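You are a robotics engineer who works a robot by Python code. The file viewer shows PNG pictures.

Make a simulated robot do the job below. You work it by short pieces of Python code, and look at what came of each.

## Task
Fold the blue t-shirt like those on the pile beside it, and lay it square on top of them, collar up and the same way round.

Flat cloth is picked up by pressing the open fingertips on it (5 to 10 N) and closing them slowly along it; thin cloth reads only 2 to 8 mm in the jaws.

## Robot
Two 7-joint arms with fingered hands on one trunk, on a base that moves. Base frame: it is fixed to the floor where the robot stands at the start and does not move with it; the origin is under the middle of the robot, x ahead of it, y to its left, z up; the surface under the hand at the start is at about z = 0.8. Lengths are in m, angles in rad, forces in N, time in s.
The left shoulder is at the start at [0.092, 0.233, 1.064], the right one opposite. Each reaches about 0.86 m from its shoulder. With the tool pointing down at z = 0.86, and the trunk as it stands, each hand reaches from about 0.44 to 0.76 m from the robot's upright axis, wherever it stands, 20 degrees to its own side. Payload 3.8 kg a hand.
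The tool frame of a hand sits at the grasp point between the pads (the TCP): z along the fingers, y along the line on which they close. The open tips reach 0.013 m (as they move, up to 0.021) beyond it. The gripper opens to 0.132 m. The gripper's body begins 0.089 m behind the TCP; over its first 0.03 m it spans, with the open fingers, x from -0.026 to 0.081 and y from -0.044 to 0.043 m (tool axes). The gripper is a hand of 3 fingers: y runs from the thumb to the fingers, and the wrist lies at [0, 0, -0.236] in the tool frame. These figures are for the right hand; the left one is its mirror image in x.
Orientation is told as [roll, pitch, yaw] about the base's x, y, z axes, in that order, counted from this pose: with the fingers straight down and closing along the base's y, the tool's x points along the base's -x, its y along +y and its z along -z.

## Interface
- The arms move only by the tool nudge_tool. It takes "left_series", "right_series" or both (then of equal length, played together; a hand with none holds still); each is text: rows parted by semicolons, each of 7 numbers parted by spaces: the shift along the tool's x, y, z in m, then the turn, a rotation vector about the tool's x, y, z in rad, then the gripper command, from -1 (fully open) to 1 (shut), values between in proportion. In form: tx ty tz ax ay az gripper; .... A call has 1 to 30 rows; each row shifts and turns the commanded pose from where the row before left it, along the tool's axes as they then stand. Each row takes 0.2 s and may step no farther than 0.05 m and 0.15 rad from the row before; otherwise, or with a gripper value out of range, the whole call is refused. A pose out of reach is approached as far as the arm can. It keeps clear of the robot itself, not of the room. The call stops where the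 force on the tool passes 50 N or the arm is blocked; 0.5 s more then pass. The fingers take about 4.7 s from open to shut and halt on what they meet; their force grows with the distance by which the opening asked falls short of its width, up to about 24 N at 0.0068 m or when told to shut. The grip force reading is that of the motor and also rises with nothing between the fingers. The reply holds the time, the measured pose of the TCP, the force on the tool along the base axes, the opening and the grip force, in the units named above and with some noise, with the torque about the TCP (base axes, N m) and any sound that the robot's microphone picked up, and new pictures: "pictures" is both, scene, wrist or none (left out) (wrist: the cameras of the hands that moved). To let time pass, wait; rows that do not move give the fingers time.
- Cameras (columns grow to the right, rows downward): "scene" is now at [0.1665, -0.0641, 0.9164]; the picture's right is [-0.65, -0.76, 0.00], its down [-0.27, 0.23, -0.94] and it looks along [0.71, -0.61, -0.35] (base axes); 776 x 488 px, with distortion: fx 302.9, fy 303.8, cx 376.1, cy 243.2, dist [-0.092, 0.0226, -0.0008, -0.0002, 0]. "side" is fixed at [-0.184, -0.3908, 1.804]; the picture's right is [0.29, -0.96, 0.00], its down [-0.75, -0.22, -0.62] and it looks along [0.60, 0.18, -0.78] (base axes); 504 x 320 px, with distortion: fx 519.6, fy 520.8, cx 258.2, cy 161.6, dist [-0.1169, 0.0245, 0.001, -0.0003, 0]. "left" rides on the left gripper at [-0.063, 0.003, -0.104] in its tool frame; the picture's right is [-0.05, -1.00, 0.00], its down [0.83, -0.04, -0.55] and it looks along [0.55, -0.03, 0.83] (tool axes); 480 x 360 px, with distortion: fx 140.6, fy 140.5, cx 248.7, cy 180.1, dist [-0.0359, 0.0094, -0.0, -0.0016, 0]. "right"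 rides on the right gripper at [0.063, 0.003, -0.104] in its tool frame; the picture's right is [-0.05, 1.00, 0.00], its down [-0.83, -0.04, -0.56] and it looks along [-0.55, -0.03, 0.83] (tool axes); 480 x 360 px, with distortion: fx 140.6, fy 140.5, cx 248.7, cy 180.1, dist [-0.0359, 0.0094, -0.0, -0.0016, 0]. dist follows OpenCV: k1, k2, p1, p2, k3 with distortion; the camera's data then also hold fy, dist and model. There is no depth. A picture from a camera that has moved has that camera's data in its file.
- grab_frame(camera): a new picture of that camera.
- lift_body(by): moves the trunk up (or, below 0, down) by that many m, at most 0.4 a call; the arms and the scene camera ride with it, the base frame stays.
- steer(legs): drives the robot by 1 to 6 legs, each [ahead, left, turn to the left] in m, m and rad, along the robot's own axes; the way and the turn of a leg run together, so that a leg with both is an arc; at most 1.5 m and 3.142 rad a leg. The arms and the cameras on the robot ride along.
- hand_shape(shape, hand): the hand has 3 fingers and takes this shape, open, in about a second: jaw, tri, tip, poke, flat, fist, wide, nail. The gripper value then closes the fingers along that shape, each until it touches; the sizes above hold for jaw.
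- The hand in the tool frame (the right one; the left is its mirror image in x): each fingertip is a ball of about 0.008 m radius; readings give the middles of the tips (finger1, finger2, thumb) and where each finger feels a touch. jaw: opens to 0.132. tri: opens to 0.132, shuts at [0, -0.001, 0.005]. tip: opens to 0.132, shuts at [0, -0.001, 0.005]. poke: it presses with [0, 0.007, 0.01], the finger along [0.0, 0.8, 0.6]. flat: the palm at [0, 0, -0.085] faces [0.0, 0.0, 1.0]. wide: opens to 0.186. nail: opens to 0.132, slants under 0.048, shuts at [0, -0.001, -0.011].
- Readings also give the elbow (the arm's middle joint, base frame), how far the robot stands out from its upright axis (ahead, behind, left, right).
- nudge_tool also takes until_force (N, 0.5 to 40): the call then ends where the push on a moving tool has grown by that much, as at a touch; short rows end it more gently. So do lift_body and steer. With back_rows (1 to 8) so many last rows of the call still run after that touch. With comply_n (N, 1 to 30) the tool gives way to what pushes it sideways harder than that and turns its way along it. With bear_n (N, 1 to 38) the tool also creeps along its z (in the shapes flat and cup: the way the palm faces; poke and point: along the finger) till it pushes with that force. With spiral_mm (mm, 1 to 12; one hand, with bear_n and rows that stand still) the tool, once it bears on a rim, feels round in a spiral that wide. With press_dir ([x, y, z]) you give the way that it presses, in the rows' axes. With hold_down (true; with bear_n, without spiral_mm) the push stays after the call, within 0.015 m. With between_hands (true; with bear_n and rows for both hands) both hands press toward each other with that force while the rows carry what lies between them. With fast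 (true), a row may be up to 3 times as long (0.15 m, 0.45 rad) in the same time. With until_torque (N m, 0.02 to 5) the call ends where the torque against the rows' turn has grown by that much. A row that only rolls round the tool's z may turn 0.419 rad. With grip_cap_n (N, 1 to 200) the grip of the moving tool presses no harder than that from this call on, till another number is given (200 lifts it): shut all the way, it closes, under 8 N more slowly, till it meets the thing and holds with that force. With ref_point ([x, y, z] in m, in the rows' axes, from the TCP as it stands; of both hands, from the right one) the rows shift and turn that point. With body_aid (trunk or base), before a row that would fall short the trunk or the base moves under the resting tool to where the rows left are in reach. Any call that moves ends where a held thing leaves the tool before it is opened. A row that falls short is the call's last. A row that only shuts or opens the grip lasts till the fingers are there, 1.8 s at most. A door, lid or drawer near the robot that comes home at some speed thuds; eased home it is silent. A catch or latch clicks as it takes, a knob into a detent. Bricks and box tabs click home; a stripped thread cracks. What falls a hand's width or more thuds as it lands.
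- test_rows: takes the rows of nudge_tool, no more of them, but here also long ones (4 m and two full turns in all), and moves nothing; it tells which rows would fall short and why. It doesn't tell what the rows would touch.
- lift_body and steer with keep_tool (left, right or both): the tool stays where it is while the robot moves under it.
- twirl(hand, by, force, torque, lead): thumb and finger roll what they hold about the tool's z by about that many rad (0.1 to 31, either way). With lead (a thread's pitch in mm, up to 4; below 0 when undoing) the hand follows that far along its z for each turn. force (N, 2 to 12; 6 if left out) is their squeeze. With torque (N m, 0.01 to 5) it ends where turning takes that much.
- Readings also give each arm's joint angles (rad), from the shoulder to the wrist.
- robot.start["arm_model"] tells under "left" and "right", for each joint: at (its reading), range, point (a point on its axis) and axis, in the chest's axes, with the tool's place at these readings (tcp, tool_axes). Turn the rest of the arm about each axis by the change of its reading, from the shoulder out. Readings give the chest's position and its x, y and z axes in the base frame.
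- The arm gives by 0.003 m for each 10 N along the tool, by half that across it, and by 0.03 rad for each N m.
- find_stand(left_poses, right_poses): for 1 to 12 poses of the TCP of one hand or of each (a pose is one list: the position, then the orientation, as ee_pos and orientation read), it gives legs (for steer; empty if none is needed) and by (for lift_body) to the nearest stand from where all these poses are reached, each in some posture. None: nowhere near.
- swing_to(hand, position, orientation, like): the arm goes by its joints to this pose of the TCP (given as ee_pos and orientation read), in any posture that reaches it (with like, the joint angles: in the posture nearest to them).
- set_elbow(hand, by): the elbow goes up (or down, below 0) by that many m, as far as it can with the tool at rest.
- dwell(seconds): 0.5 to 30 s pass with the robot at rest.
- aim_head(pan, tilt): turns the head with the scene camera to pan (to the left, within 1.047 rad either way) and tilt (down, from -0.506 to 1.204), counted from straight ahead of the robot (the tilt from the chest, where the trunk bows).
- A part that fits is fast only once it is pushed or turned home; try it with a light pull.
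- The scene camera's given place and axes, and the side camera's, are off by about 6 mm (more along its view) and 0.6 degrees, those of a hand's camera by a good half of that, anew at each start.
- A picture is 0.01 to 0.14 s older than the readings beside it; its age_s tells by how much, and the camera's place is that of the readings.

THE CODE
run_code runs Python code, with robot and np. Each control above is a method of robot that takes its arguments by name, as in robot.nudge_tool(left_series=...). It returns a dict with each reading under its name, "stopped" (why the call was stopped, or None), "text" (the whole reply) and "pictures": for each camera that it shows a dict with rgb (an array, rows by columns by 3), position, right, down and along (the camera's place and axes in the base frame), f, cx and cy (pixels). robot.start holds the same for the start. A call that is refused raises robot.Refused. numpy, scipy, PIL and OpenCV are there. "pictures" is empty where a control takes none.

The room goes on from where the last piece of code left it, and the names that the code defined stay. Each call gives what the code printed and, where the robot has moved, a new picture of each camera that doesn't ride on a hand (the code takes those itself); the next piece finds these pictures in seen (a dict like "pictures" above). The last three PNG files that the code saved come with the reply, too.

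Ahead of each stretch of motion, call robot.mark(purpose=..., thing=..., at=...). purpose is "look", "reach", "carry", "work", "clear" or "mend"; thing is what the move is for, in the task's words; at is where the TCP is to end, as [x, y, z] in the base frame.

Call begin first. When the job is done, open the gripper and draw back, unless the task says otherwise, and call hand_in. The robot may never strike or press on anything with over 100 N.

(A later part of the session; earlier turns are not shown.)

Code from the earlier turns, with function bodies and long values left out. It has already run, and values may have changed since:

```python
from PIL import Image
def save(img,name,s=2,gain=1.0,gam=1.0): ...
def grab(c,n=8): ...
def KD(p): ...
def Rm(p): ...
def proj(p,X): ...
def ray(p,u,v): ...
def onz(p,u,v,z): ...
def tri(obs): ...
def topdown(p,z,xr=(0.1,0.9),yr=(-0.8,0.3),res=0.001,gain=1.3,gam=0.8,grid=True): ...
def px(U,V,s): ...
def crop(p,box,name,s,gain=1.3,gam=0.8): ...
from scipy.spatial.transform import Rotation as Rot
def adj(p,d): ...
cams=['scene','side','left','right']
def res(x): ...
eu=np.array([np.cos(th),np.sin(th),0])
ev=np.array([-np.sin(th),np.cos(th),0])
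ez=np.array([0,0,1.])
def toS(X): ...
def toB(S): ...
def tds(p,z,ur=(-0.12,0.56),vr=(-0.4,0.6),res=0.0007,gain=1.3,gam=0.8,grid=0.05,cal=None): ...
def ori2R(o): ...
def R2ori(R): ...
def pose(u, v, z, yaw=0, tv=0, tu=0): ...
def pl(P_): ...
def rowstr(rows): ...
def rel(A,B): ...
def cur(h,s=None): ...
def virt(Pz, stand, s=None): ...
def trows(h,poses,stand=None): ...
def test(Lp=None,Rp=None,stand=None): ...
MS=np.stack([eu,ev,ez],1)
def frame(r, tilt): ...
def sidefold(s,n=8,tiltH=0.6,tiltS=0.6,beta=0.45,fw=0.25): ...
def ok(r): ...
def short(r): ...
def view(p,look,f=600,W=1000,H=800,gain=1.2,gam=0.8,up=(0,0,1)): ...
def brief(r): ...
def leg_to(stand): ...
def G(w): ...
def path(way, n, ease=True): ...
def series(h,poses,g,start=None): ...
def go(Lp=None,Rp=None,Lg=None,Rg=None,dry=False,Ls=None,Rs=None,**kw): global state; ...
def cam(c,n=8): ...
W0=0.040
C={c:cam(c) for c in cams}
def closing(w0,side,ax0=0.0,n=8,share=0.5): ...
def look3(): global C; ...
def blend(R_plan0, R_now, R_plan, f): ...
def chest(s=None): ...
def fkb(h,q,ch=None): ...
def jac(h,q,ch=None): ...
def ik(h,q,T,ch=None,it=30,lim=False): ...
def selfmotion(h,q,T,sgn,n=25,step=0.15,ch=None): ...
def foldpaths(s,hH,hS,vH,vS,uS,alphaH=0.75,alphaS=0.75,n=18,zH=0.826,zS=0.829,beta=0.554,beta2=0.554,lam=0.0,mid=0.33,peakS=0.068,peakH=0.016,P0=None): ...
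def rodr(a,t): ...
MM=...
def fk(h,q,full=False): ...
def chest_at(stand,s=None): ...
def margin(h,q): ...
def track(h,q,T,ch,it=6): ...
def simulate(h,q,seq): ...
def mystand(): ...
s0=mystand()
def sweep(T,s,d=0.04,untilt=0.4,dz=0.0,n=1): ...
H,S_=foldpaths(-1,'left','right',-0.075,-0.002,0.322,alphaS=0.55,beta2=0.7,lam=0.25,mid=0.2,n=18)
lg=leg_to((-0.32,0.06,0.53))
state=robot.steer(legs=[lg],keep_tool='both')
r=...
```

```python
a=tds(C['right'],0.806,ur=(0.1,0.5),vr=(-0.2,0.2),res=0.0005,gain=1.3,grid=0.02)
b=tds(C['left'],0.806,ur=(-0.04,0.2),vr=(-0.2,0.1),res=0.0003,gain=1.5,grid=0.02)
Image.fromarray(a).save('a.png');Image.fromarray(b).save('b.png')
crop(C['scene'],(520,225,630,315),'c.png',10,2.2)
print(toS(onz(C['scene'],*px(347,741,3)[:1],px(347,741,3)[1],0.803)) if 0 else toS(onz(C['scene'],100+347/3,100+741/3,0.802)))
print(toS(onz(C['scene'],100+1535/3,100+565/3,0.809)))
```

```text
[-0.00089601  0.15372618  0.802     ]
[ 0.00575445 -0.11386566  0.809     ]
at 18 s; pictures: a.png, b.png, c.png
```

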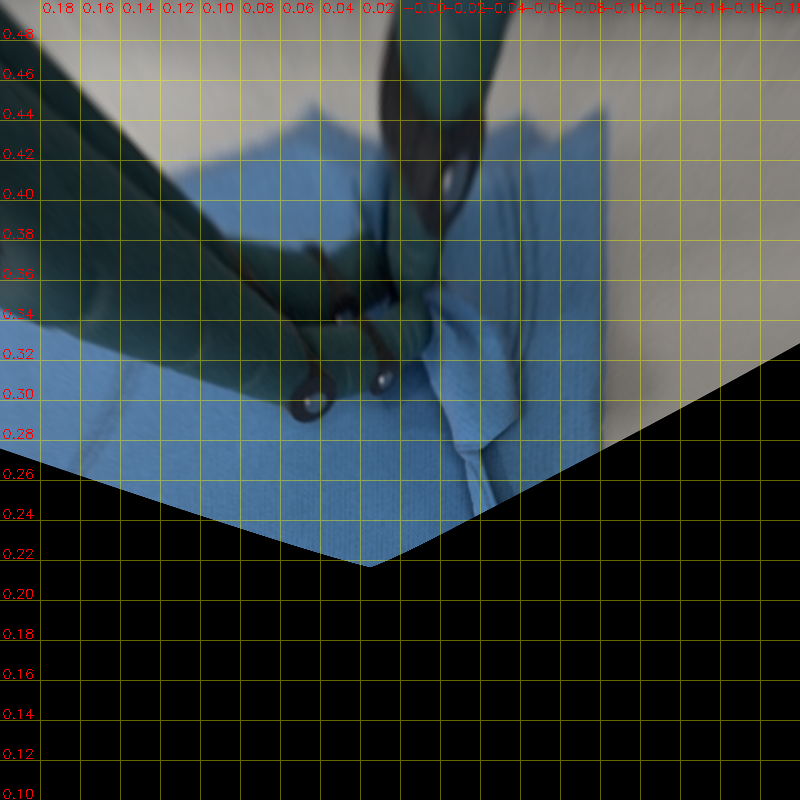

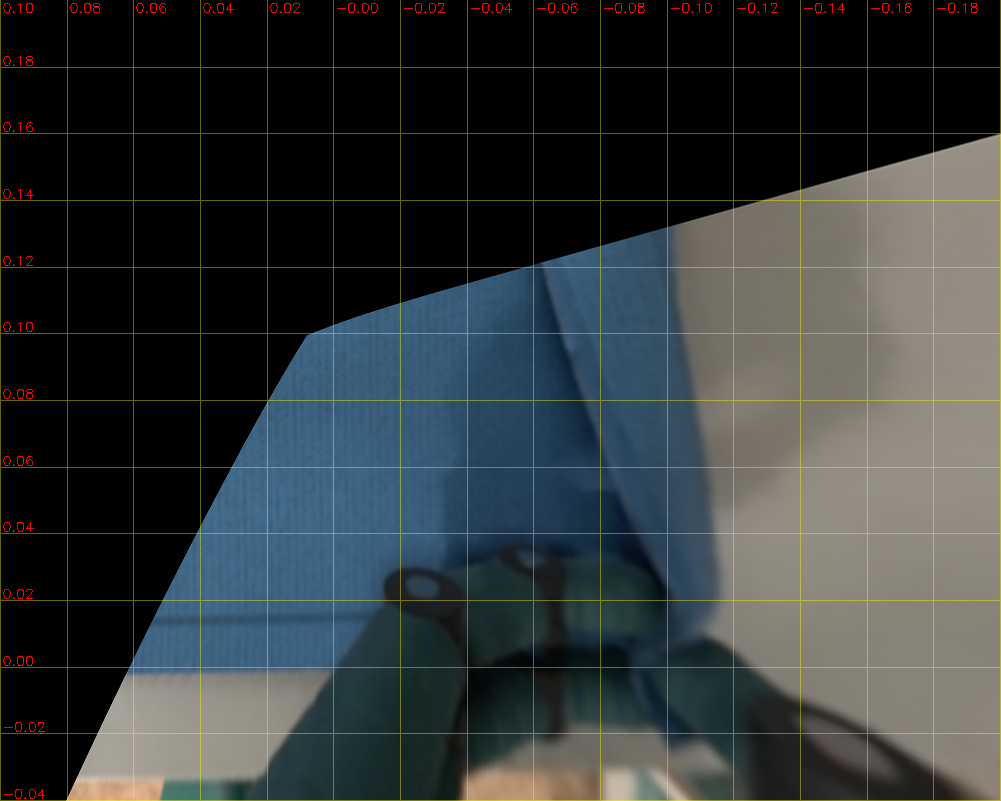

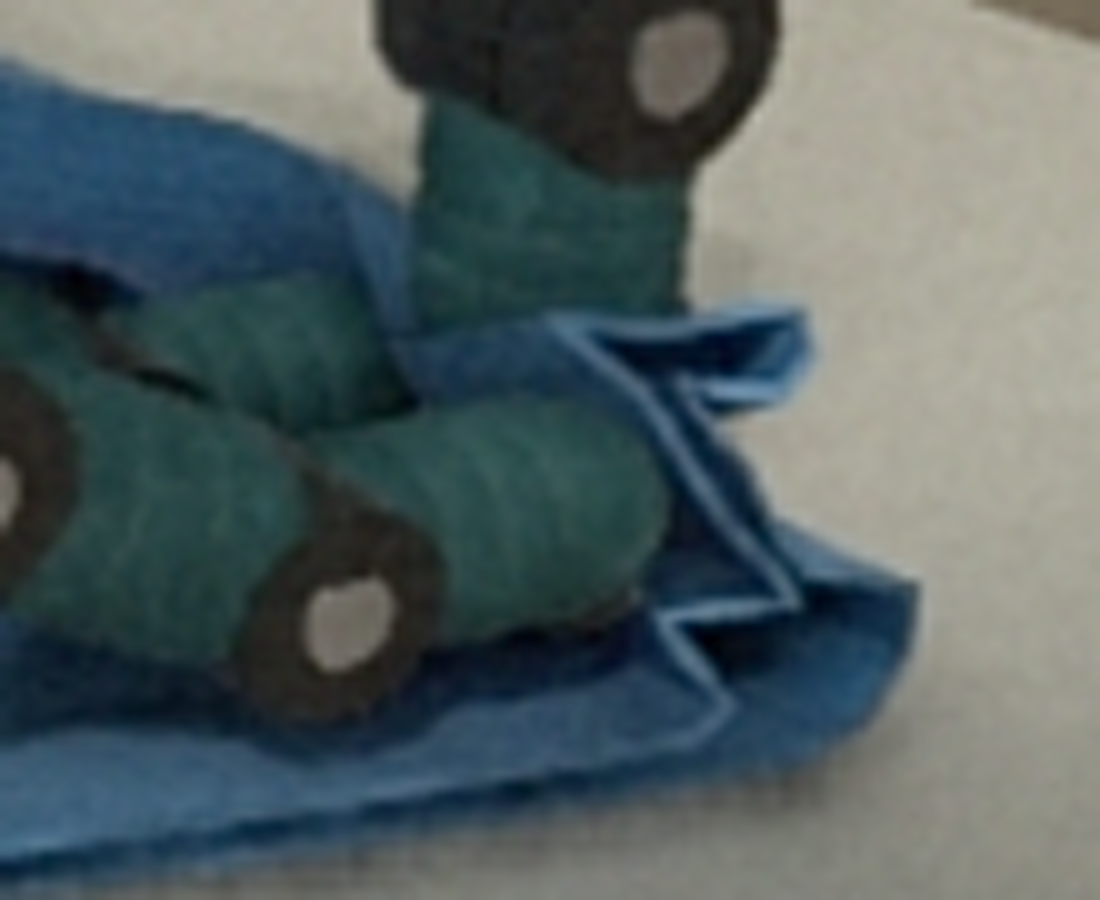

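```python
def slerpR(A,B,f): return A@Rot.from_rotvec(Rot.from_matrix(A.T@B).as_rotvec()*f).as_matrix()
def release(h,pull,swp,Rend,zend,wopen=0.022):
    p0,R0_=cur(h); a=toS(p0); pull=np.array(pull,float); swp=np.array(swp,float)
    T=[];g=[]
    for f in (0.35,0.75,1.0):
        T.append((toB(a+pull*f),R0_)); g.append(1)
    a=a+pull
    fr=[0.08,0.22,0.4,0.58,0.74,0.88,0.97,1,1]; fp=[0,0,0.05,0.2,0.38,0.56,0.74,0.9,1.0]; ws=[0.011,0.016,0.02,wopen,wopen,wopen,wopen,wopen,wopen]
    for f,p_,w in zip(fr,fp,ws):
        b=a+swp*p_; b[2]=a[2]+(zend-a[2])*f*f+0.003*np.sin(np.pi*f)
        T.append((toB(b),slerpR(R0_,Rend,f))); g.append(G(w))
    return T,g
TH,gh=release('left',[0,0.022,0],[0,0.06,0],frame([1,0,0],-0.12),0.8245)
for lam,tl in [(0.1,-0.15),(0.2,-0.2),(0.3,-0.2),(0.35,-0.3)]:
    TS,gs=release('right',[0,0.014,0],[-0.02,0.06,0],frame([np.cos(.6),np.sin(.6),lam],tl),0.827)
    print(lam,tl,short(test(Lp=TH,Rp=TS)))
```

```text
0.1 -0.15 OK
0.2 -0.2 OK
0.3 -0.2 OK
0.35 -0.3 OK
at 18 s; pictures: scene, side
```

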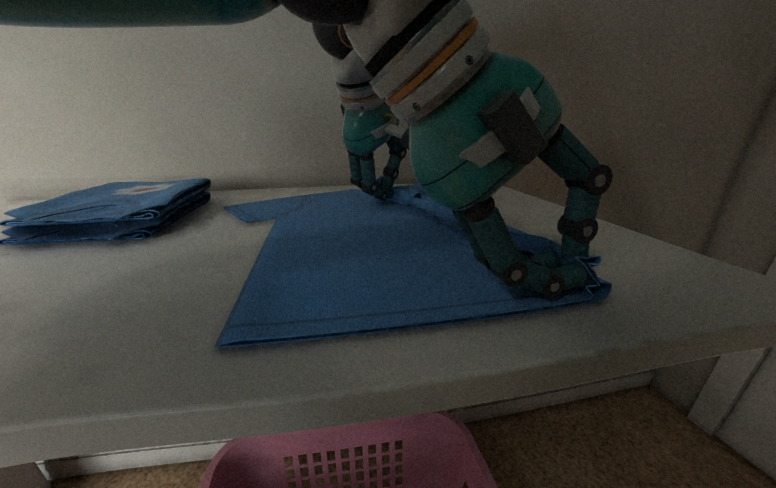

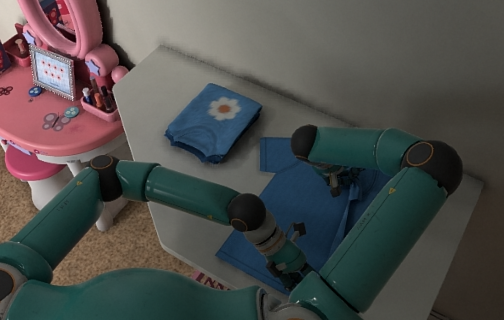

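```python
TS,gs=release('right',[0,0.014,0],[-0.02,0.06,0],frame([np.cos(.6),np.sin(.6),0.1],-0.15),0.8265)
robot.mark(purpose='work',thing='blue t-shirt: lay the right flap flat',at=[float(x) for x in TS[-1][0]])
r=go(TH[:7],TS[:7],gh[:7],gs[:7])
look3()
crop(C['scene'],(440,200,640,330),'a.png',7,2.2)
```

```text
left S [ 0.0243 -0.0404  0.8288] z-axis [-0.01 -0.37 -0.93] y-axis [ 0.    0.93 -0.37] F [ 0.2 -0.1  0.1] w 0.0216 gf 0.1
right S [0.3185 0.0249 0.8312] z-axis [ 0.31 -0.16 -0.94] y-axis [-0.52  0.8  -0.31] F [-0.7 -0.2  0.6] w 0.0222 gf 0.0
t 20.2 stopped None stand [-0.324  0.057] 0.535 chest [0.0154, -0.1316, 1.0499]
at 20 s; pictures: scene, side, b.png, c.png, a.png
```

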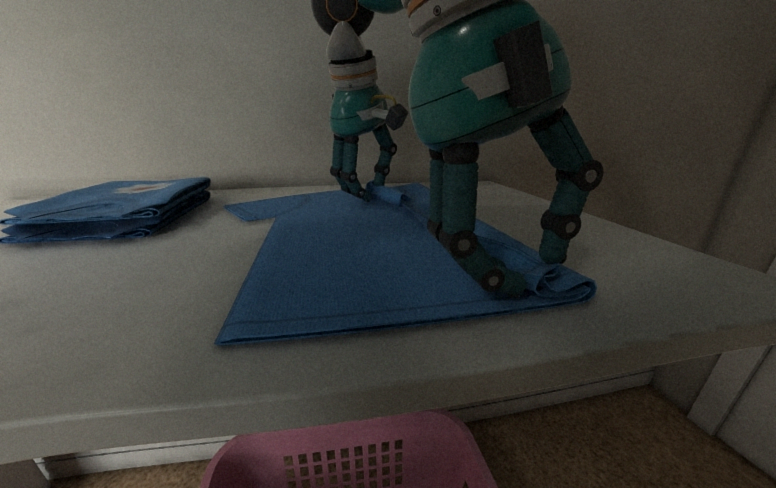

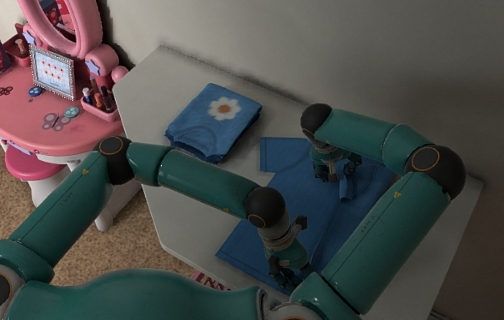

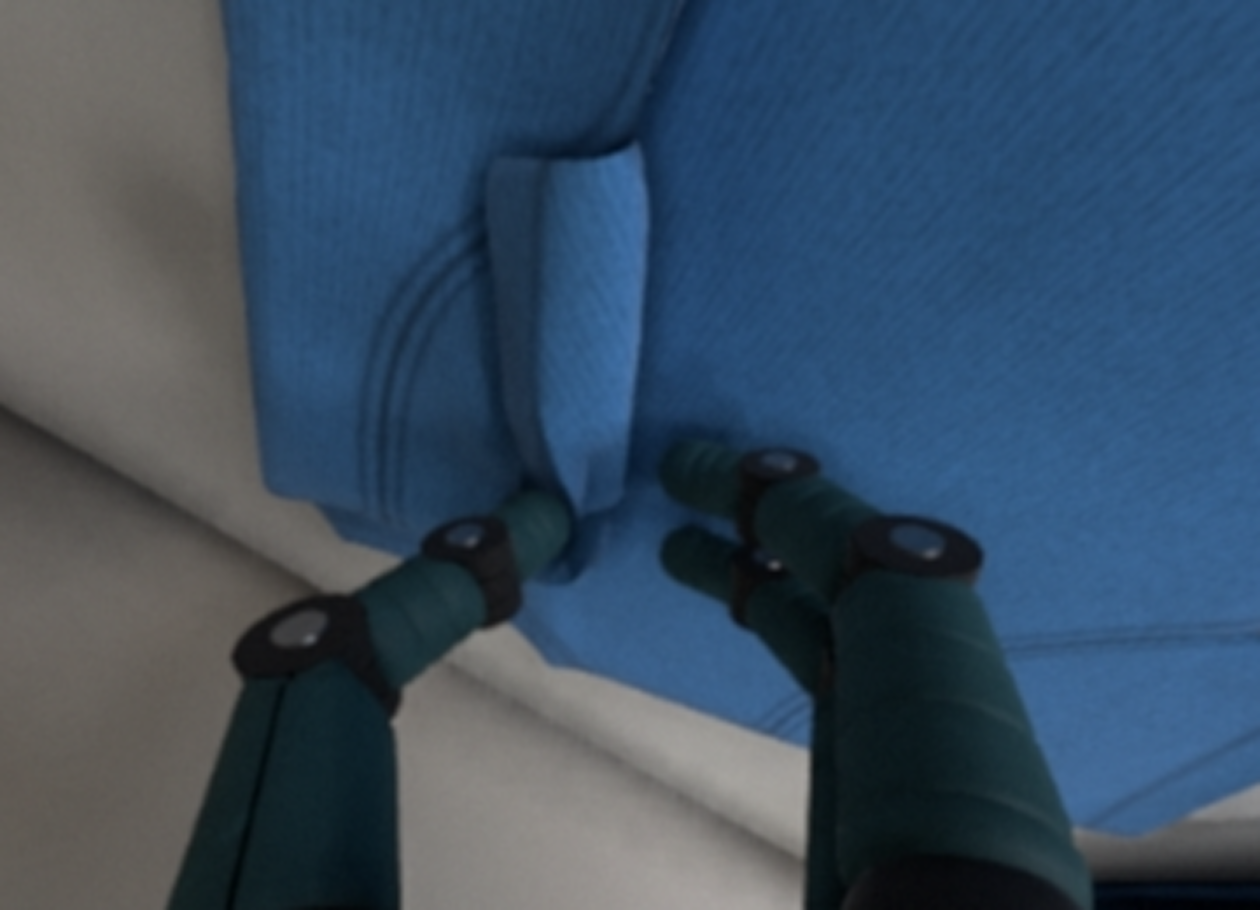

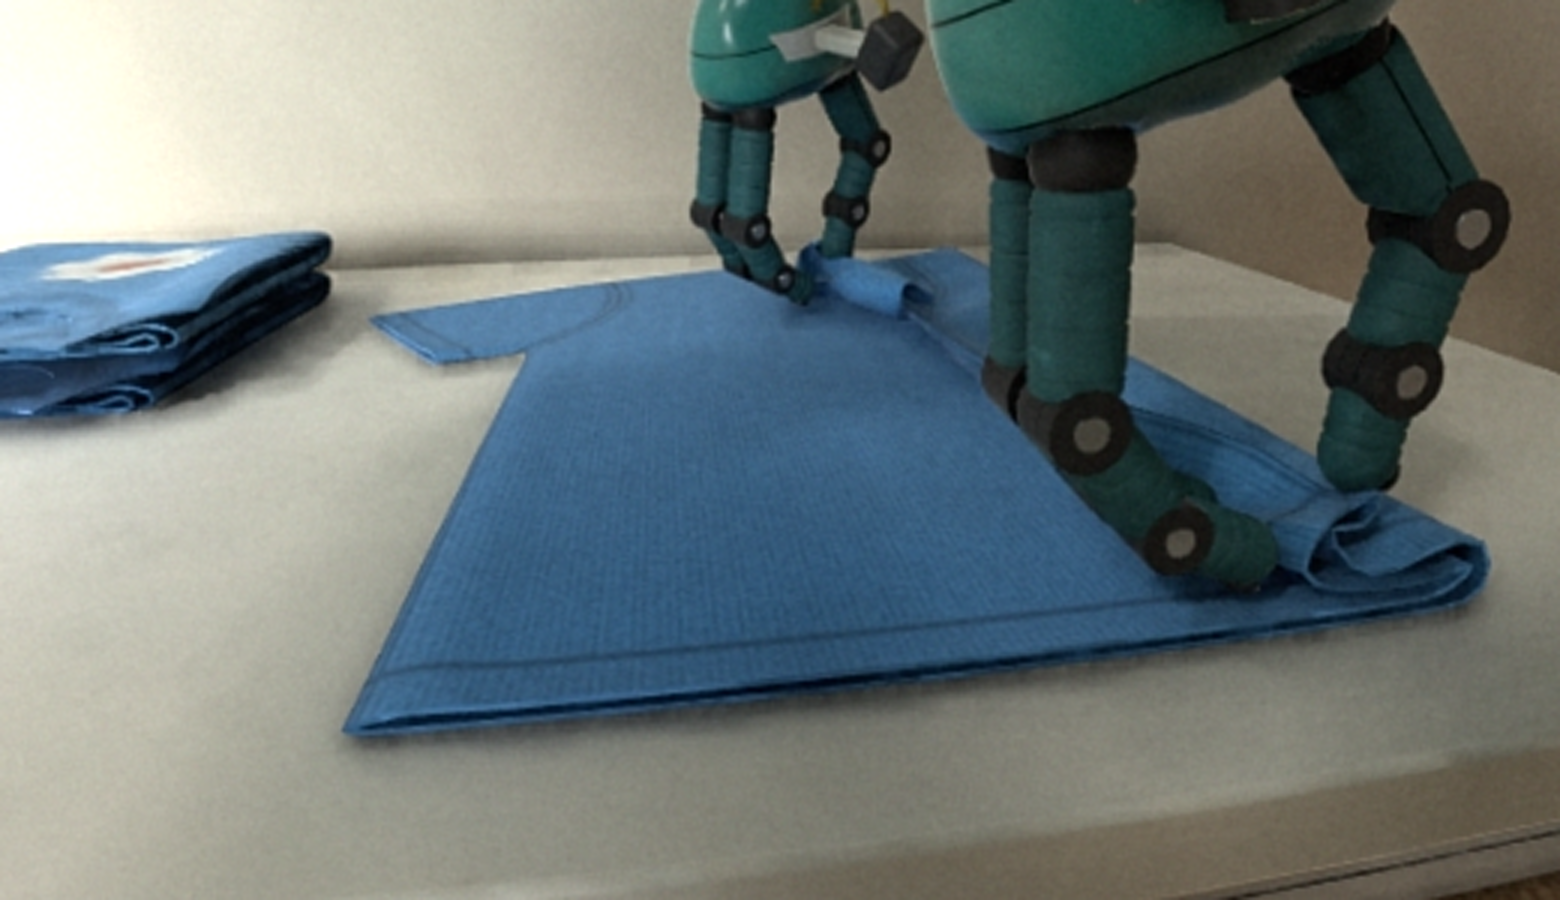

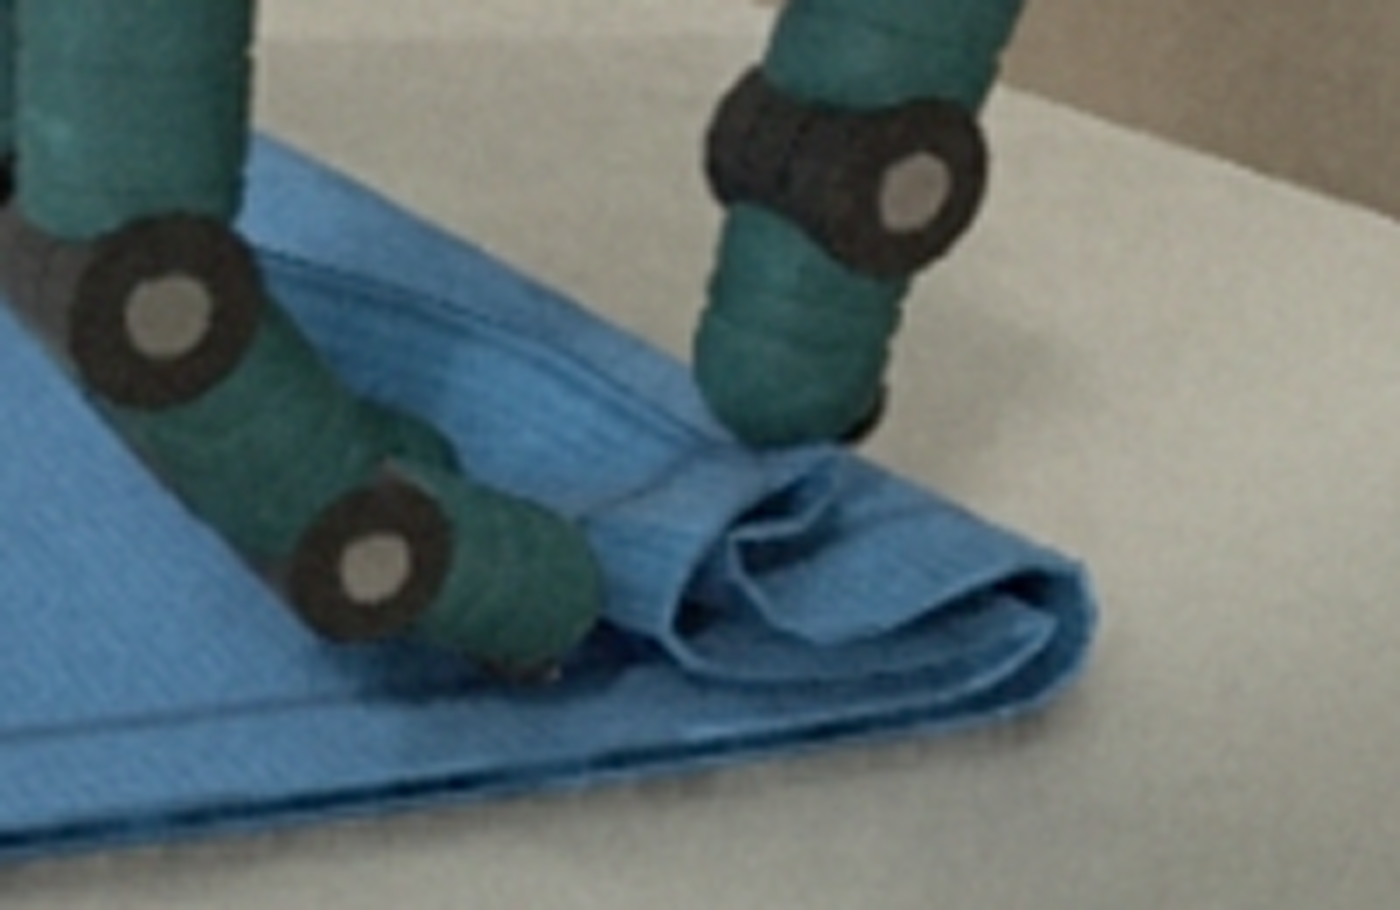

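```python
r=go(TH[7:],TS[7:],gh[7:],gs[7:])
look3()
Image.fromarray(tds(C['side'],0.806,ur=(-0.06,0.52),vr=(-0.25,0.35),res=0.0006,gain=1.6)).save('a.png')
```

```text
left S [0.0241 0.0071 0.824 ] z-axis [ 0.   -0.12 -0.99] y-axis [-0.    0.99 -0.12] F [ 0.   0.  -0.1] w 0.0216 gf 0.0
right S [0.3022 0.0733 0.8262] z-axis [ 0.17 -0.07 -0.98] y-axis [-0.55  0.82 -0.15] F [-1.  -0.2 -0.2] w 0.022 gf 0.0
t 21.6 stopped None stand [-0.324  0.057] 0.535 chest [0.0154, -0.1316, 1.0499]
at 22 s; pictures: scene, side, b.png, c.png, a.png
```

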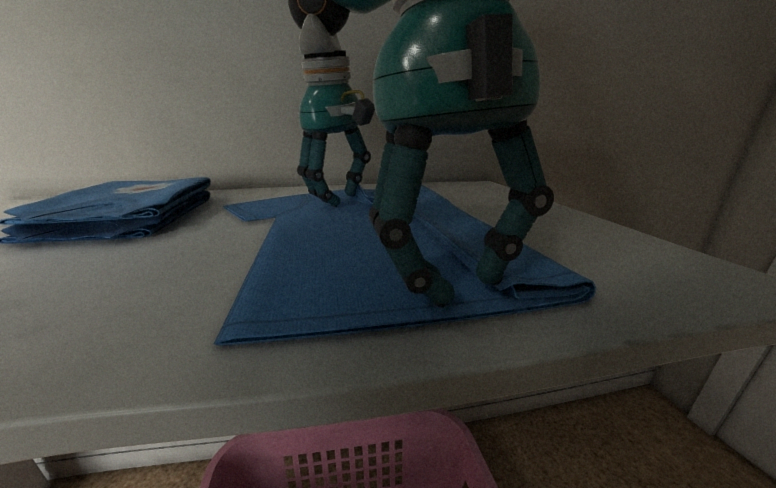

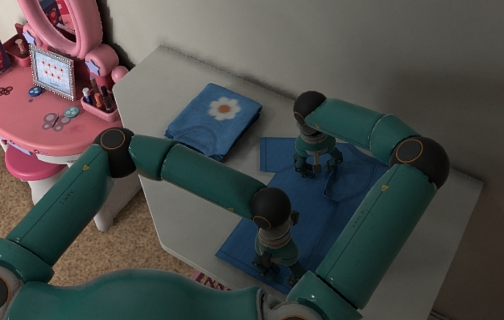

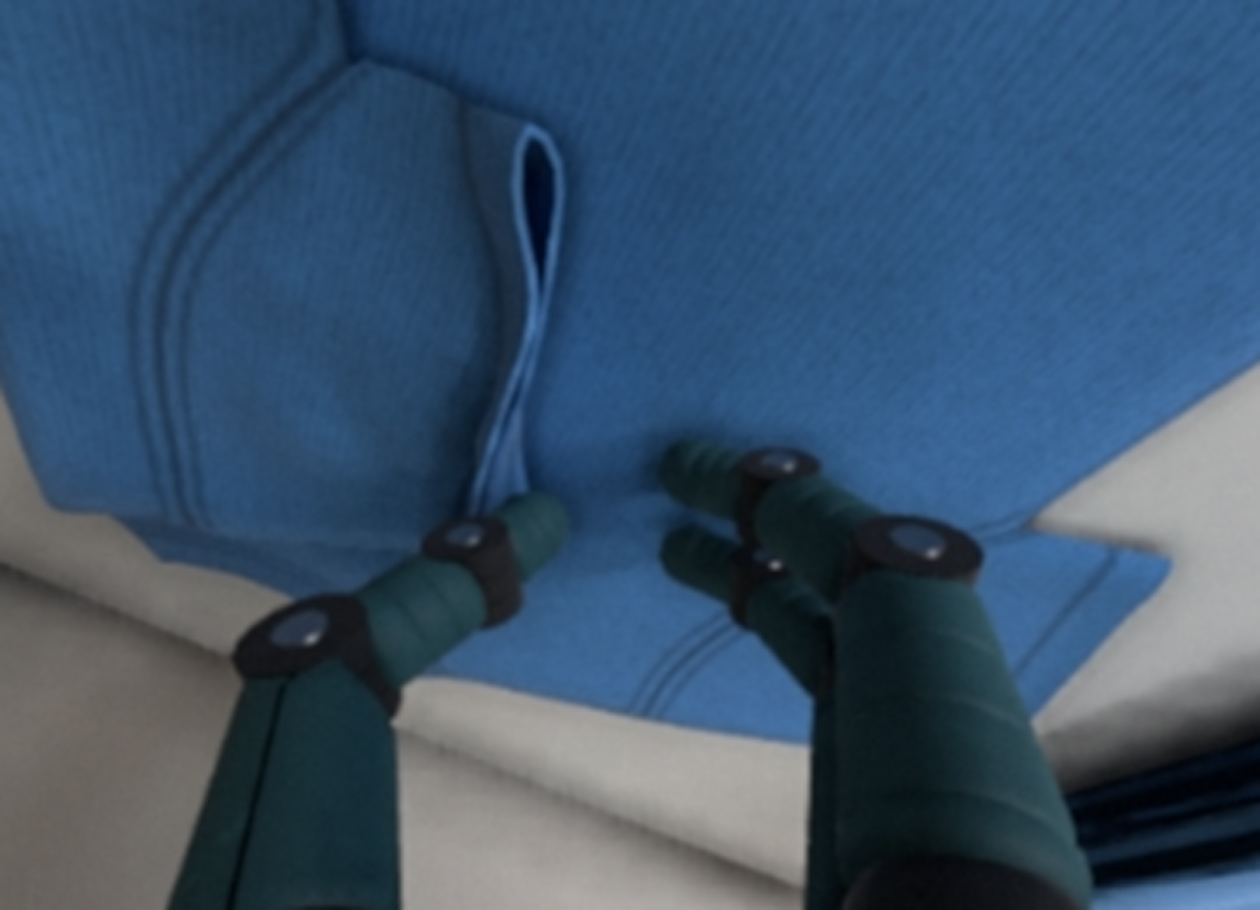

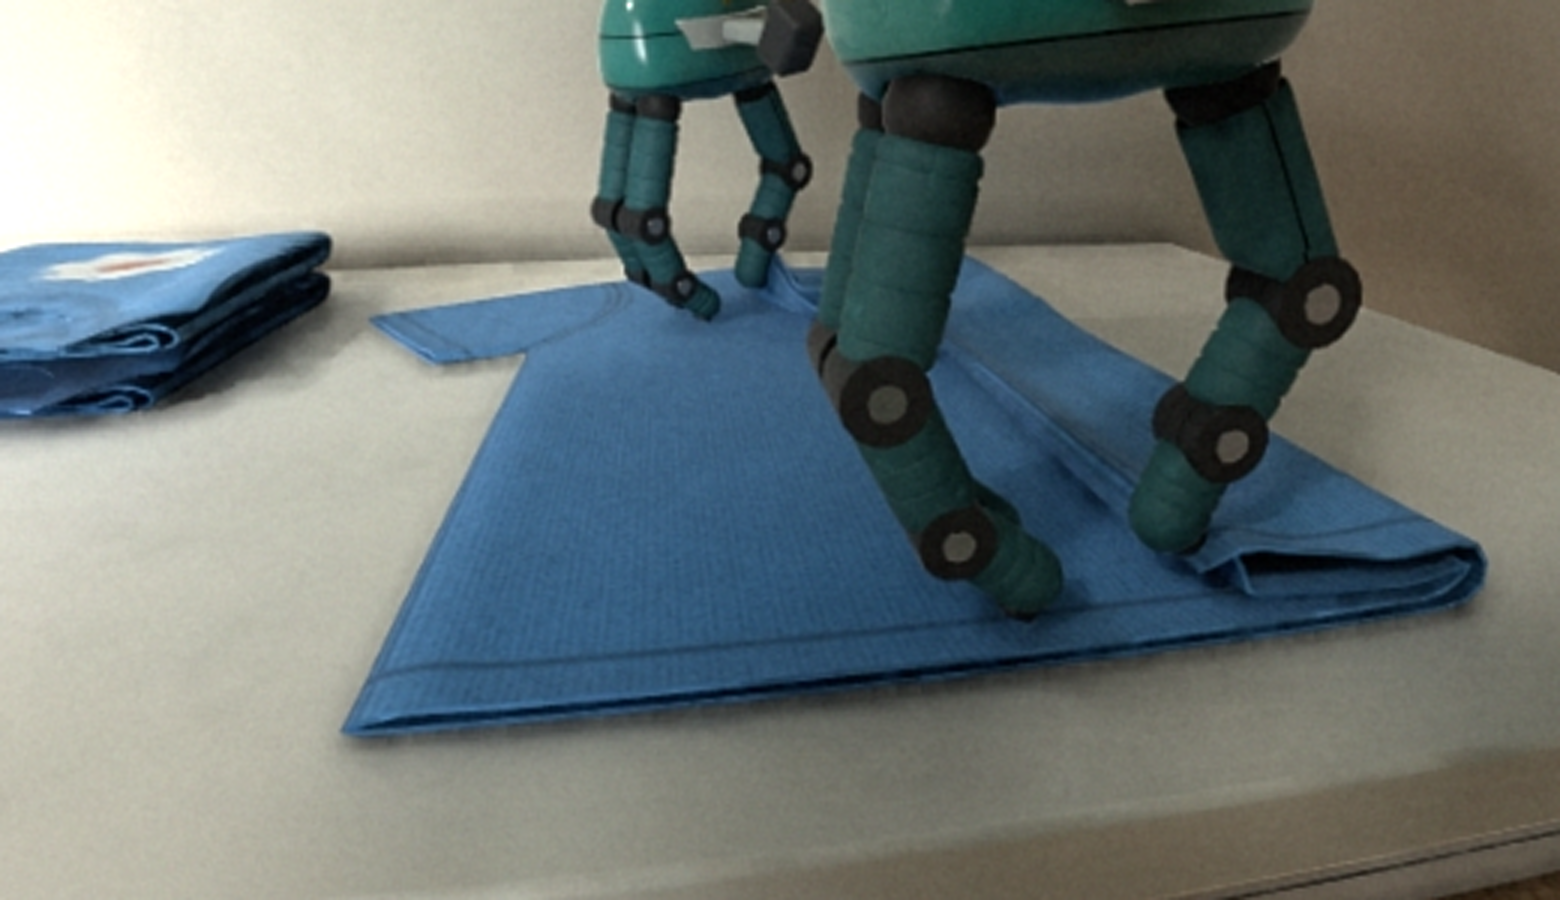

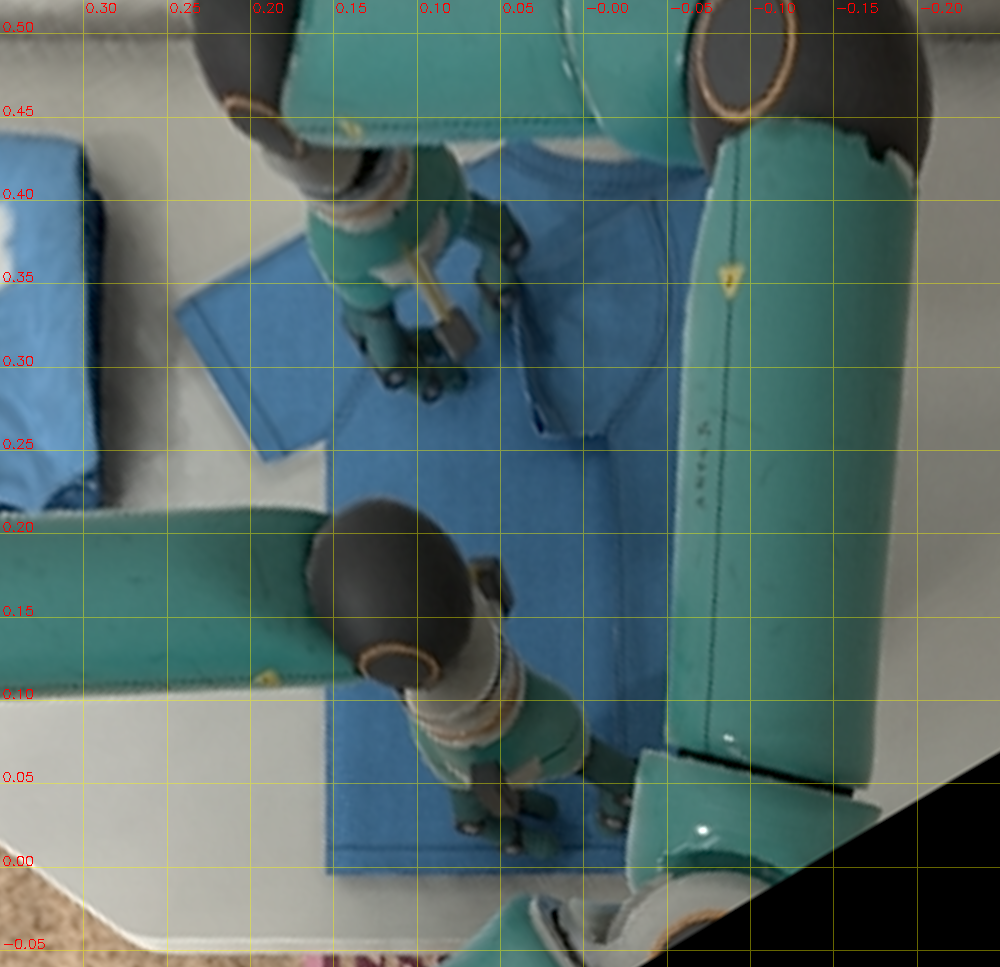

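```python
q_now=np.array(state['right_joint angles']); print(q_now,state['left_joint angles'])
Rv=frame([1,0,0],0)
RpL=path([cur('right'),(toB([0.295,0.092,0.834]),cur('right')[1]),(toB([0.27,0.085,0.88]),frame([np.cos(.45),np.sin(.45),0.1],-0.1)),(toB([0.23,0.01,0.95]),frame([np.cos(.3),np.sin(.3),0.0],0))],9)
LpL=path([cur('left'),(toB([0.026,0.03,0.835]),frame([1,0,0],-0.1)),(toB([0.04,0.12,0.90]),Rv),(toB([0.10,0.27,0.94]),frame([np.cos(.3),np.sin(.3),0],0))],9)
print(short(test(Lp=LpL,Rp=RpL)))
ch=chest()
w,wj,out=simulate('right',q_now,[(T,ch) for T in RpL]); q1=out[-1][0]; print(w,wj,q1.round(2))
def solutions(h,T,ch,seeds=40):
    rng=np.random.default_rng(0); sol=[]
    for i in range(seeds):
        q=rng.uniform(MM[h]['lo'],MM[h]['hi']); q,e=ik(h,q,T,ch,it=60,lim=True)
        if e<1e-3: sol.append(q)
    return sol
def swingdev(h,qa,qb,ch):
    Pp=np.array([fkb(h,qa+(qb-qa)*f,ch)[0] for f in np.linspace(0,1,21)])
    d=Pp[-1]-Pp[0]; t=np.clip((Pp-Pp[0])@d/(d@d),0,1); dev=np.linalg.norm(Pp-Pp[0]-t[:,None]*d,axis=1).max()
    return round(dev,3),round(Pp[:,2].min(),3),round(Pp[:,2].max(),3),round(toS(Pp)[:,0].max(),3)
for tgt in [(0.06,0.0,0.93),(0.10,-0.08,0.95),(0.16,-0.14,0.95)]:
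    T=(toB(tgt),Rv); print(tgt)
    sol=[q for q in solutions('right',T,ch,60) if q[1]<1.25]
    for q in sorted(sol,key=lambda q:swingdev('right',q1,q,ch)[0])[:5]: print('  ',q.round(2),swingdev('right',q1,q,ch),fkb('right',q,ch)[2][3].round(2))
```

```text
[-0.709  2.506  1.037  1.642 -1.351  1.173  2.288] [2.239, 0.098, -1.375, 1.62, -1.482, 1.358, -0.112]
OK
0.03439798285988305 (0, 2) [-0.39  2.19  1.09  1.83 -1.12  1.53  2.5 ]
(0.06, 0.0, 0.93)
(0.1, -0.08, 0.95)
   [ 2.12 -0.11  1.2   2.48  1.1   2.01  0.1 ] (np.float64(0.263), np.float64(0.941), np.float64(1.154), np.float64(0.23)) [ 0.36 -0.12  1.05]
   [ 2.12 -0.11  1.2   2.48  1.1   2.01  0.1 ] (np.float64(0.263), np.float64(0.941), np.float64(1.154), np.float64(0.23)) [ 0.36 -0.12  1.05]
   [ 2.12 -0.11  1.2   2.48  1.1   2.01  0.1 ] (np.float64(0.263), np.float64(0.941), np.float64(1.154), np.float64(0.23)) [ 0.36 -0.12  1.05]
   [ 2.12 -0.11  1.2   2.48  1.1   2.01  0.1 ] (np.float64(0.263), np.float64(0.941), np.float64(1.154), np.float64(0.23)) [ 0.36 -0.12  1.05]
   [ 2.51 -0.18  1.56  2.49  1.08  1.65  0.29] (np.float64(0.316), np.float64(0.933), np.float64(1.211), np.float64(0.23)) [ 0.31 -0.09  1.15]
(0.16, -0.14, 0.95)
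   [2.07 0.15 1.3  2.28 1.26 2.01 0.06] (np.float64(0.322), np.float64(0.941), np.float64(1.186), np.float64(0.23)) [ 0.41 -0.19  1.05]
   [2.07 0.15 1.3  2.28 1.26 2.01 0.06] (np.float64(0.322), np.float64(0.941), np.float64(1.186), np.float64(0.23)) [ 0.41 -0.19  1.05]
   [2.07 0.15 1.3  2.28 1.26 2.01 0.06] (np.float64(0.322), np.float64(0.941), np.float64(1.186), np.float64(0.23)) [ 0.41 -0.19  1.05]
   [2.07 0.15 1.3  2.28 1.26 2.01 0.06] (np.float64(0.322), np.float64(0.941), np.float64(1.186), np.float64(0.23)) [ 0.41 -0.19  1.05]
   [2.07 0.15 1.3  2.28 1.26 2.01 0.06] (np.float64(0.322), np.float64(0.941), np.float64(1.186), np.float64(0.23)) [ 0.41 -0.19  1.05]
at 22 s; pictures: scene, side
```

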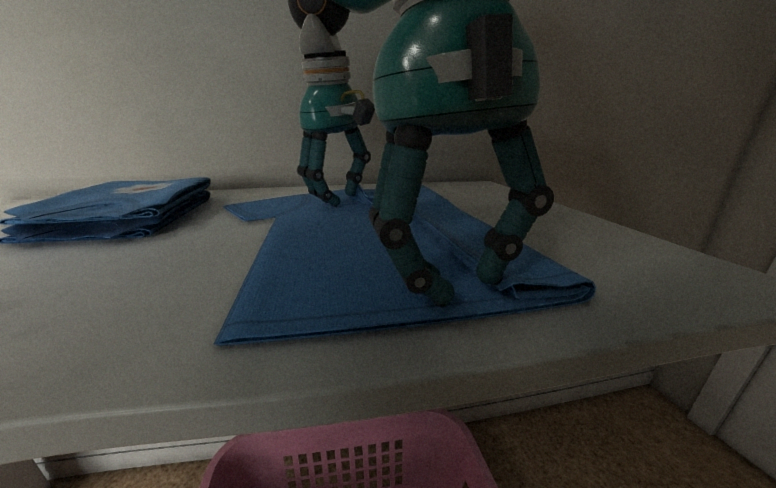

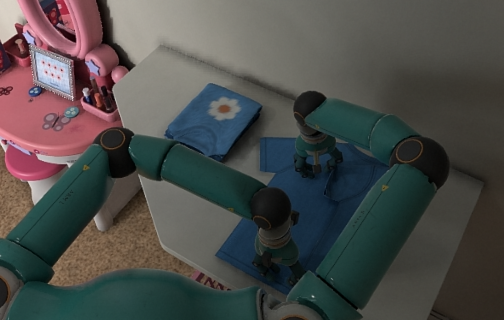

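```python
for tgt in [(0.06,0.0,0.93),(0.14,0.02,0.95),(0.2,0.05,0.95),(0.23,0.01,0.95),(0.16,-0.14,0.95)]:
    T=(toB(tgt),Rv); print(tgt)
    sol=[q for q in solutions('right',T,ch,120) if q[0]>0.8 and q[2]<0.3]
    seen_=[]
    for q in sorted(sol,key=lambda q:q[1]):
        if any(np.abs(q-x).max()<0.25 for x in seen_): continue
        seen_.append(q); print('  ',q.round(2),[float(x) for x in swingdev('right',q1,q,ch)],fkb('right',q,ch)[2][3].round(2))
```

```text
(0.06, 0.0, 0.93)
(0.14, 0.02, 0.95)
   [ 1.42  1.43 -0.3   2.24 -1.23  2.01 -2.95] [0.079, 0.943, 0.969, 0.231] [ 0.36 -0.56  1.05]
   [ 1.42  1.43 -0.3   2.24  1.91 -2.01  0.19] [0.33, 0.95, 1.248, 0.378] [ 0.36 -0.56  1.05]
   [ 1.6   1.59 -0.58  2.26  1.96 -1.83  0.12] [0.32, 0.95, 1.23, 0.363] [ 0.34 -0.58  1.1 ]
   [ 2.8   1.7  -1.99  2.28  2.   -1.51 -0.02] [0.291, 0.95, 1.193, 0.353] [ 0.3  -0.58  1.19]
   [ 2.12  1.71 -1.2   2.28  1.99 -1.65  0.05] [0.306, 0.95, 1.211, 0.355] [ 0.32 -0.58  1.15]
   [ 2.56  1.72 -1.71  2.28  2.   -1.56  0.01] [0.296, 0.95, 1.2, 0.354] [ 0.31 -0.58  1.18]
(0.2, 0.05, 0.95)
   [ 1.55  1.36 -0.49  2.01  1.77 -2.01  0.02] [0.343, 0.949, 1.25, 0.443] [ 0.38 -0.54  1.06]
   [ 2.97  1.5  -2.32  2.02 -1.08  1.36  2.93] [0.068, 0.91, 0.959, 0.255] [ 0.32 -0.54  1.24]
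   [ 2.72  1.57 -2.    2.03  2.   -1.47 -0.16] [0.292, 0.947, 1.182, 0.408] [ 0.33 -0.55  1.2 ]
   [ 2.38  1.59 -1.59  2.04  1.95 -1.58 -0.11] [0.305, 0.949, 1.199, 0.416] [ 0.34 -0.56  1.17]
(0.23, 0.01, 0.95)
   [ 1.42  1.45 -0.39  1.95 -1.39  2.01  2.99] [0.101, 0.942, 0.974, 0.251] [ 0.36 -0.57  1.06]
   [ 1.42  1.45 -0.38  1.95  1.75 -2.01 -0.15] [0.353, 0.95, 1.256, 0.458] [ 0.36 -0.57  1.06]
   [ 1.65  1.6  -0.74  1.96  1.84 -1.83 -0.19] [0.335, 0.95, 1.235, 0.447] [ 0.34 -0.58  1.1 ]
   [ 1.7   1.62 -0.8   1.97 -1.29  1.8   2.94] [0.089, 0.943, 0.971, 0.253] [ 0.34 -0.58  1.11]
   [ 2.97  1.62 -2.34  1.97 -1.14  1.44  2.81] [0.084, 0.916, 0.962, 0.263] [ 0.3  -0.56  1.21]
   [ 1.96  1.67 -1.12  1.98 -1.25  1.71  2.92] [0.086, 0.941, 0.969, 0.255] [ 0.33 -0.58  1.14]
   [ 2.71  1.67 -2.01  1.98  1.96 -1.53 -0.29] [0.302, 0.948, 1.19, 0.439] [ 0.31 -0.57  1.19]
   [ 2.26  1.69 -1.48  1.98  1.91 -1.64 -0.25] [0.315, 0.95, 1.209, 0.441] [ 0.32 -0.58  1.16]
(0.16, -0.14, 0.95)
   [ 2.29  2.24 -1.47  2.28 -1.19  1.73  2.65] [0.069, 0.95, 1.0, 0.234] [ 0.17 -0.66  1.13]
   [ 2.7   2.25 -1.8   2.28  1.88 -1.86 -0.44] [0.343, 0.95, 1.264, 0.397] [ 0.18 -0.66  1.09]
   [ 1.99  2.26 -1.24  2.27 -1.14  1.64  2.61] [0.056, 0.95, 0.991, 0.23] [ 0.16 -0.65  1.15]
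   [ 2.97  2.28 -2.01  2.27 -1.31  1.96  2.73] [0.103, 0.95, 1.029, 0.242] [ 0.19 -0.66  1.07]
   [ 2.97  2.28 -2.01  2.27  1.84 -1.96 -0.41] [0.366, 0.95, 1.288, 0.4] [ 0.19 -0.66  1.07]
   [ 1.78  2.29 -1.08  2.27  2.05 -1.56 -0.57] [0.289, 0.95, 1.189, 0.379] [ 0.15 -0.64  1.18]
   [ 1.69  2.31 -1.01  2.26 -1.07  1.52  2.56] [0.042, 0.95, 0.98, 0.23] [ 0.15 -0.64  1.19]
   [ 1.28  2.46 -0.77  2.25 -0.93  1.32  2.42] [0.019, 0.949, 0.962, 0.23] [ 0.13 -0.6   1.24]
   [ 1.1   2.57 -0.7   2.24  2.31 -1.2  -0.82] [0.253, 0.95, 1.099, 0.353] [ 0.12 -0.57  1.28]
at 22 s; pictures: none, as the robot has not moved
```

```python
FLIP=np.diag([-1.,-1,1])
vc=-0.012
def leftfold_plan(flipR,alphaS=0.55,lam=0.25,alphaH=0.7):
    RH_=frame([1,0,0],0); RS_=frame([0.85,0.526,0],0)
    pH=toB([0.024,vc+0.105,0.815]); pS=toB([0.33,vc+0.18,0.815])
    H,S_=foldpaths(1,'right','left',vc+0.04,vc-0.026,0.324,alphaH=alphaH,alphaS=alphaS,beta2=0.6,lam=lam,mid=0.2,n=8,P0=((pH,RH_),(pS,RS_)))
    H=[(toB([0.024,vc+0.13,0.87]),RH_),(toB([0.024,vc+0.13,0.815]),RH_)]+H+[(H[-1][0]-0.06*ev,frame([1,0,0],0.1))]
    S_=[(toB([0.316,vc+0.205,0.87]),RS_),(toB([0.316,vc+0.205,0.815]),RS_)]+S_+[(S_[-1][0]-0.07*ev-0.02*eu,frame([np.cos(.6),-np.sin(.6),0.1],0.15))]
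    if flipR: H=[(a,b@FLIP) for a,b in H]
    return H,S_
s0=mystand()
wl,_,outl=simulate('left',state['left_joint angles'],[(T,ch) for T in LpL]); qL=outl[-1][0]
for flipR in (0,1):
  H,S_=leftfold_plan(flipR)
  Rw=frame([np.cos(.5),np.sin(.5),0],0) if not flipR else frame([np.cos(.9),-np.sin(.9),0],0)@FLIP
  Tw=(toB([0.14,0.0,0.94]),Rw)
  qs,e=ik('right',[2.1,1.7,-1.2,2.2,-1.2,1.7,2.5 if not flipR else 0.8],Tw,ch); print('swing',qs.round(2),e,swingdev('right',q1,qs,ch))
  for sN in [(-0.32,-0.01,-0.15),(-0.32,-0.01,-0.3),(-0.32,-0.06,-0.15),(-0.32,-0.06,-0.3),(-0.32,0.05,-0.3),(-0.32,0.05,-0.45),(-0.29,0.0,-0.15),(-0.29,0.05,-0.3),(-0.29,0.0,-0.3)]:
    sN=np.array(sN); chs=[chest_at(s0+(sN-s0)*f) for f in np.linspace(0,1,7)]
    o=[]
    for h,T,T0,q0 in (('right',H,Tw,qs),('left',S_,LpL[-1],qL)):
        seq=[(T0,c) for c in chs]+[(x,chs[-1]) for x in path([T0,T[0]],4)]+[(x,chs[-1]) for x in T]
        w,wj,out=simulate(h,q0,seq); o.append((float(round(w,2)),wj,float(min(margin(h,x[0]).min() for x in out[10:]).round(2))))
    print(flipR,sN,o)
```

```text
swing [ 2.08  1.79 -1.2   2.32 -1.16  1.62  2.64] 3.478982550784844e-05 (np.float64(0.063), np.float64(0.938), np.float64(0.965), np.float64(0.232))
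0 [-0.32 -0.01 -0.15] [(-0.04, (21, 1), -0.04), (0.25, (6, 4), 0.51)]
0 [-0.32 -0.01 -0.3 ] [(0.04, (10, 7), 0.04), (0.17, (6, 4), 0.45)]
0 [-0.32 -0.06 -0.15] [(-0.05, (21, 1), -0.05), (0.3, (6, 4), 0.51)]
0 [-0.32 -0.06 -0.3 ] [(0.03, (21, 1), 0.03), (0.24, (6, 4), 0.44)]
0 [-0.32  0.05 -0.3 ] [(0.04, (10, 7), 0.04), (0.13, (6, 4), 0.46)]
0 [-0.32  0.05 -0.45] [(0.06, (10, 7), 0.06), (0.05, (6, 4), 0.39)]
0 [-0.29  0.   -0.15] [(-0.14, (21, 1), -0.14), (0.15, (6, 4), 0.48)]
0 [-0.29  0.05 -0.3 ] [(-0.0, (21, 1), -0.0), (0.03, (6, 4), 0.43)]
0 [-0.29  0.   -0.3 ] [(-0.04, (21, 1), -0.04), (0.07, (6, 4), 0.42)]
swing [ 2.08  1.79 -1.2   2.31 -1.16  1.62  0.9 ] 3.0197450043013136e-05 (np.float64(0.063), np.float64(0.938), np.float64(0.965), np.float64(0.232))
1 [-0.32 -0.01 -0.15] [(0.2, (0, 4), 0.25), (0.25, (6, 4), 0.51)]
1 [-0.32 -0.01 -0.3 ] [(0.2, (0, 4), 0.39), (0.17, (6, 4), 0.45)]
1 [-0.32 -0.06 -0.15] [(0.2, (0, 4), 0.34), (0.3, (6, 4), 0.51)]
1 [-0.32 -0.06 -0.3 ] [(0.2, (0, 4), 0.28), (0.24, (6, 4), 0.44)]
1 [-0.32  0.05 -0.3 ] [(0.2, (0, 4), 0.31), (0.13, (6, 4), 0.46)]
1 [-0.32  0.05 -0.45] [(0.2, (0, 4), 0.46), (0.05, (6, 4), 0.39)]
1 [-0.29  0.   -0.15] [(0.13, (20, 4), 0.13), (0.15, (6, 4), 0.48)]
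1 [-0.29  0.05 -0.3 ] [(0.2, (0, 4), 0.21), (0.03, (6, 4), 0.43)]
1 [-0.29  0.   -0.3 ] [(0.2, (0, 4), 0.27), (0.07, (6, 4), 0.42)]
at 22 s; pictures: none, as the robot has not moved
```

```python
LpL=path([cur('left'),(toB([0.026,0.03,0.835]),frame([1,0,0],-0.1)),(toB([0.05,0.13,0.90]),Rv),(toB([0.14,0.27,0.94]),frame([np.cos(.3),np.sin(.3),0],0))],10)
RpL=path([cur('right'),(toB([0.297,0.095,0.833]),cur('right')[1]),(toB([0.27,0.09,0.88]),frame([np.cos(.65),np.sin(.65),0.1],-0.1)),(toB([0.22,0.02,0.945]),frame([np.cos(.9),np.sin(.9),0.0],0))],10)
robot.mark(purpose='clear',thing='blue t-shirt',at=[float(x) for x in RpL[-1][0]])
gg=[G(0.022)]*4+[G(W0)]*6
r=go(LpL,RpL,gg,gg)
if r:
    ch=chest(); q1=np.array(state['right_joint angles']); print(q1)
    Tw=(toB([0.14,0.0,0.94]),frame([np.cos(.9),-np.sin(.9),0],0)@FLIP)
    qs,e=ik('right',[2.1,1.7,-1.2,2.2,-1.2,1.7,0.8],Tw,ch); print(qs.round(2),e,swingdev('right',q1,qs,ch))
    C={c:cam(c) for c in cams}
    save(C['scene']['rgb'][100:400,100:680],'c.png',2.5,2.0)
    Image.fromarray(tds(C['right'],0.808,ur=(0.0,0.5),vr=(-0.2,0.3),res=0.0005,gain=1.3,grid=0.02)).save('a.png')
```

```text
left S [0.1389 0.271  0.9398] z-axis [-0.  0. -1.] y-axis [-0.3   0.95  0.  ] F [-0.3 -0.1 -0.2] w 0.0392 gf 0.0
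right S [0.2192 0.02   0.9446] z-axis [ 0.01 -0.   -1.  ] y-axis [-0.78  0.62 -0.  ] F [-0.9  0.1  0. ] w 0.0396 gf 0.0
t 24.5 stopped None stand [-0.324  0.057] 0.535 chest [0.0151, -0.1318, 1.0514]
[-0.489  2.196  1.199  1.869 -1.15   1.524  1.963]
[ 2.07  1.78 -1.21  2.32 -1.17  1.62  0.9 ] 3.286593449824048e-05 (np.float64(0.07), np.float64(0.938), np.float64(0.963), np.float64(0.224))
at 24 s; pictures: scene, side, c.png, a.png
```

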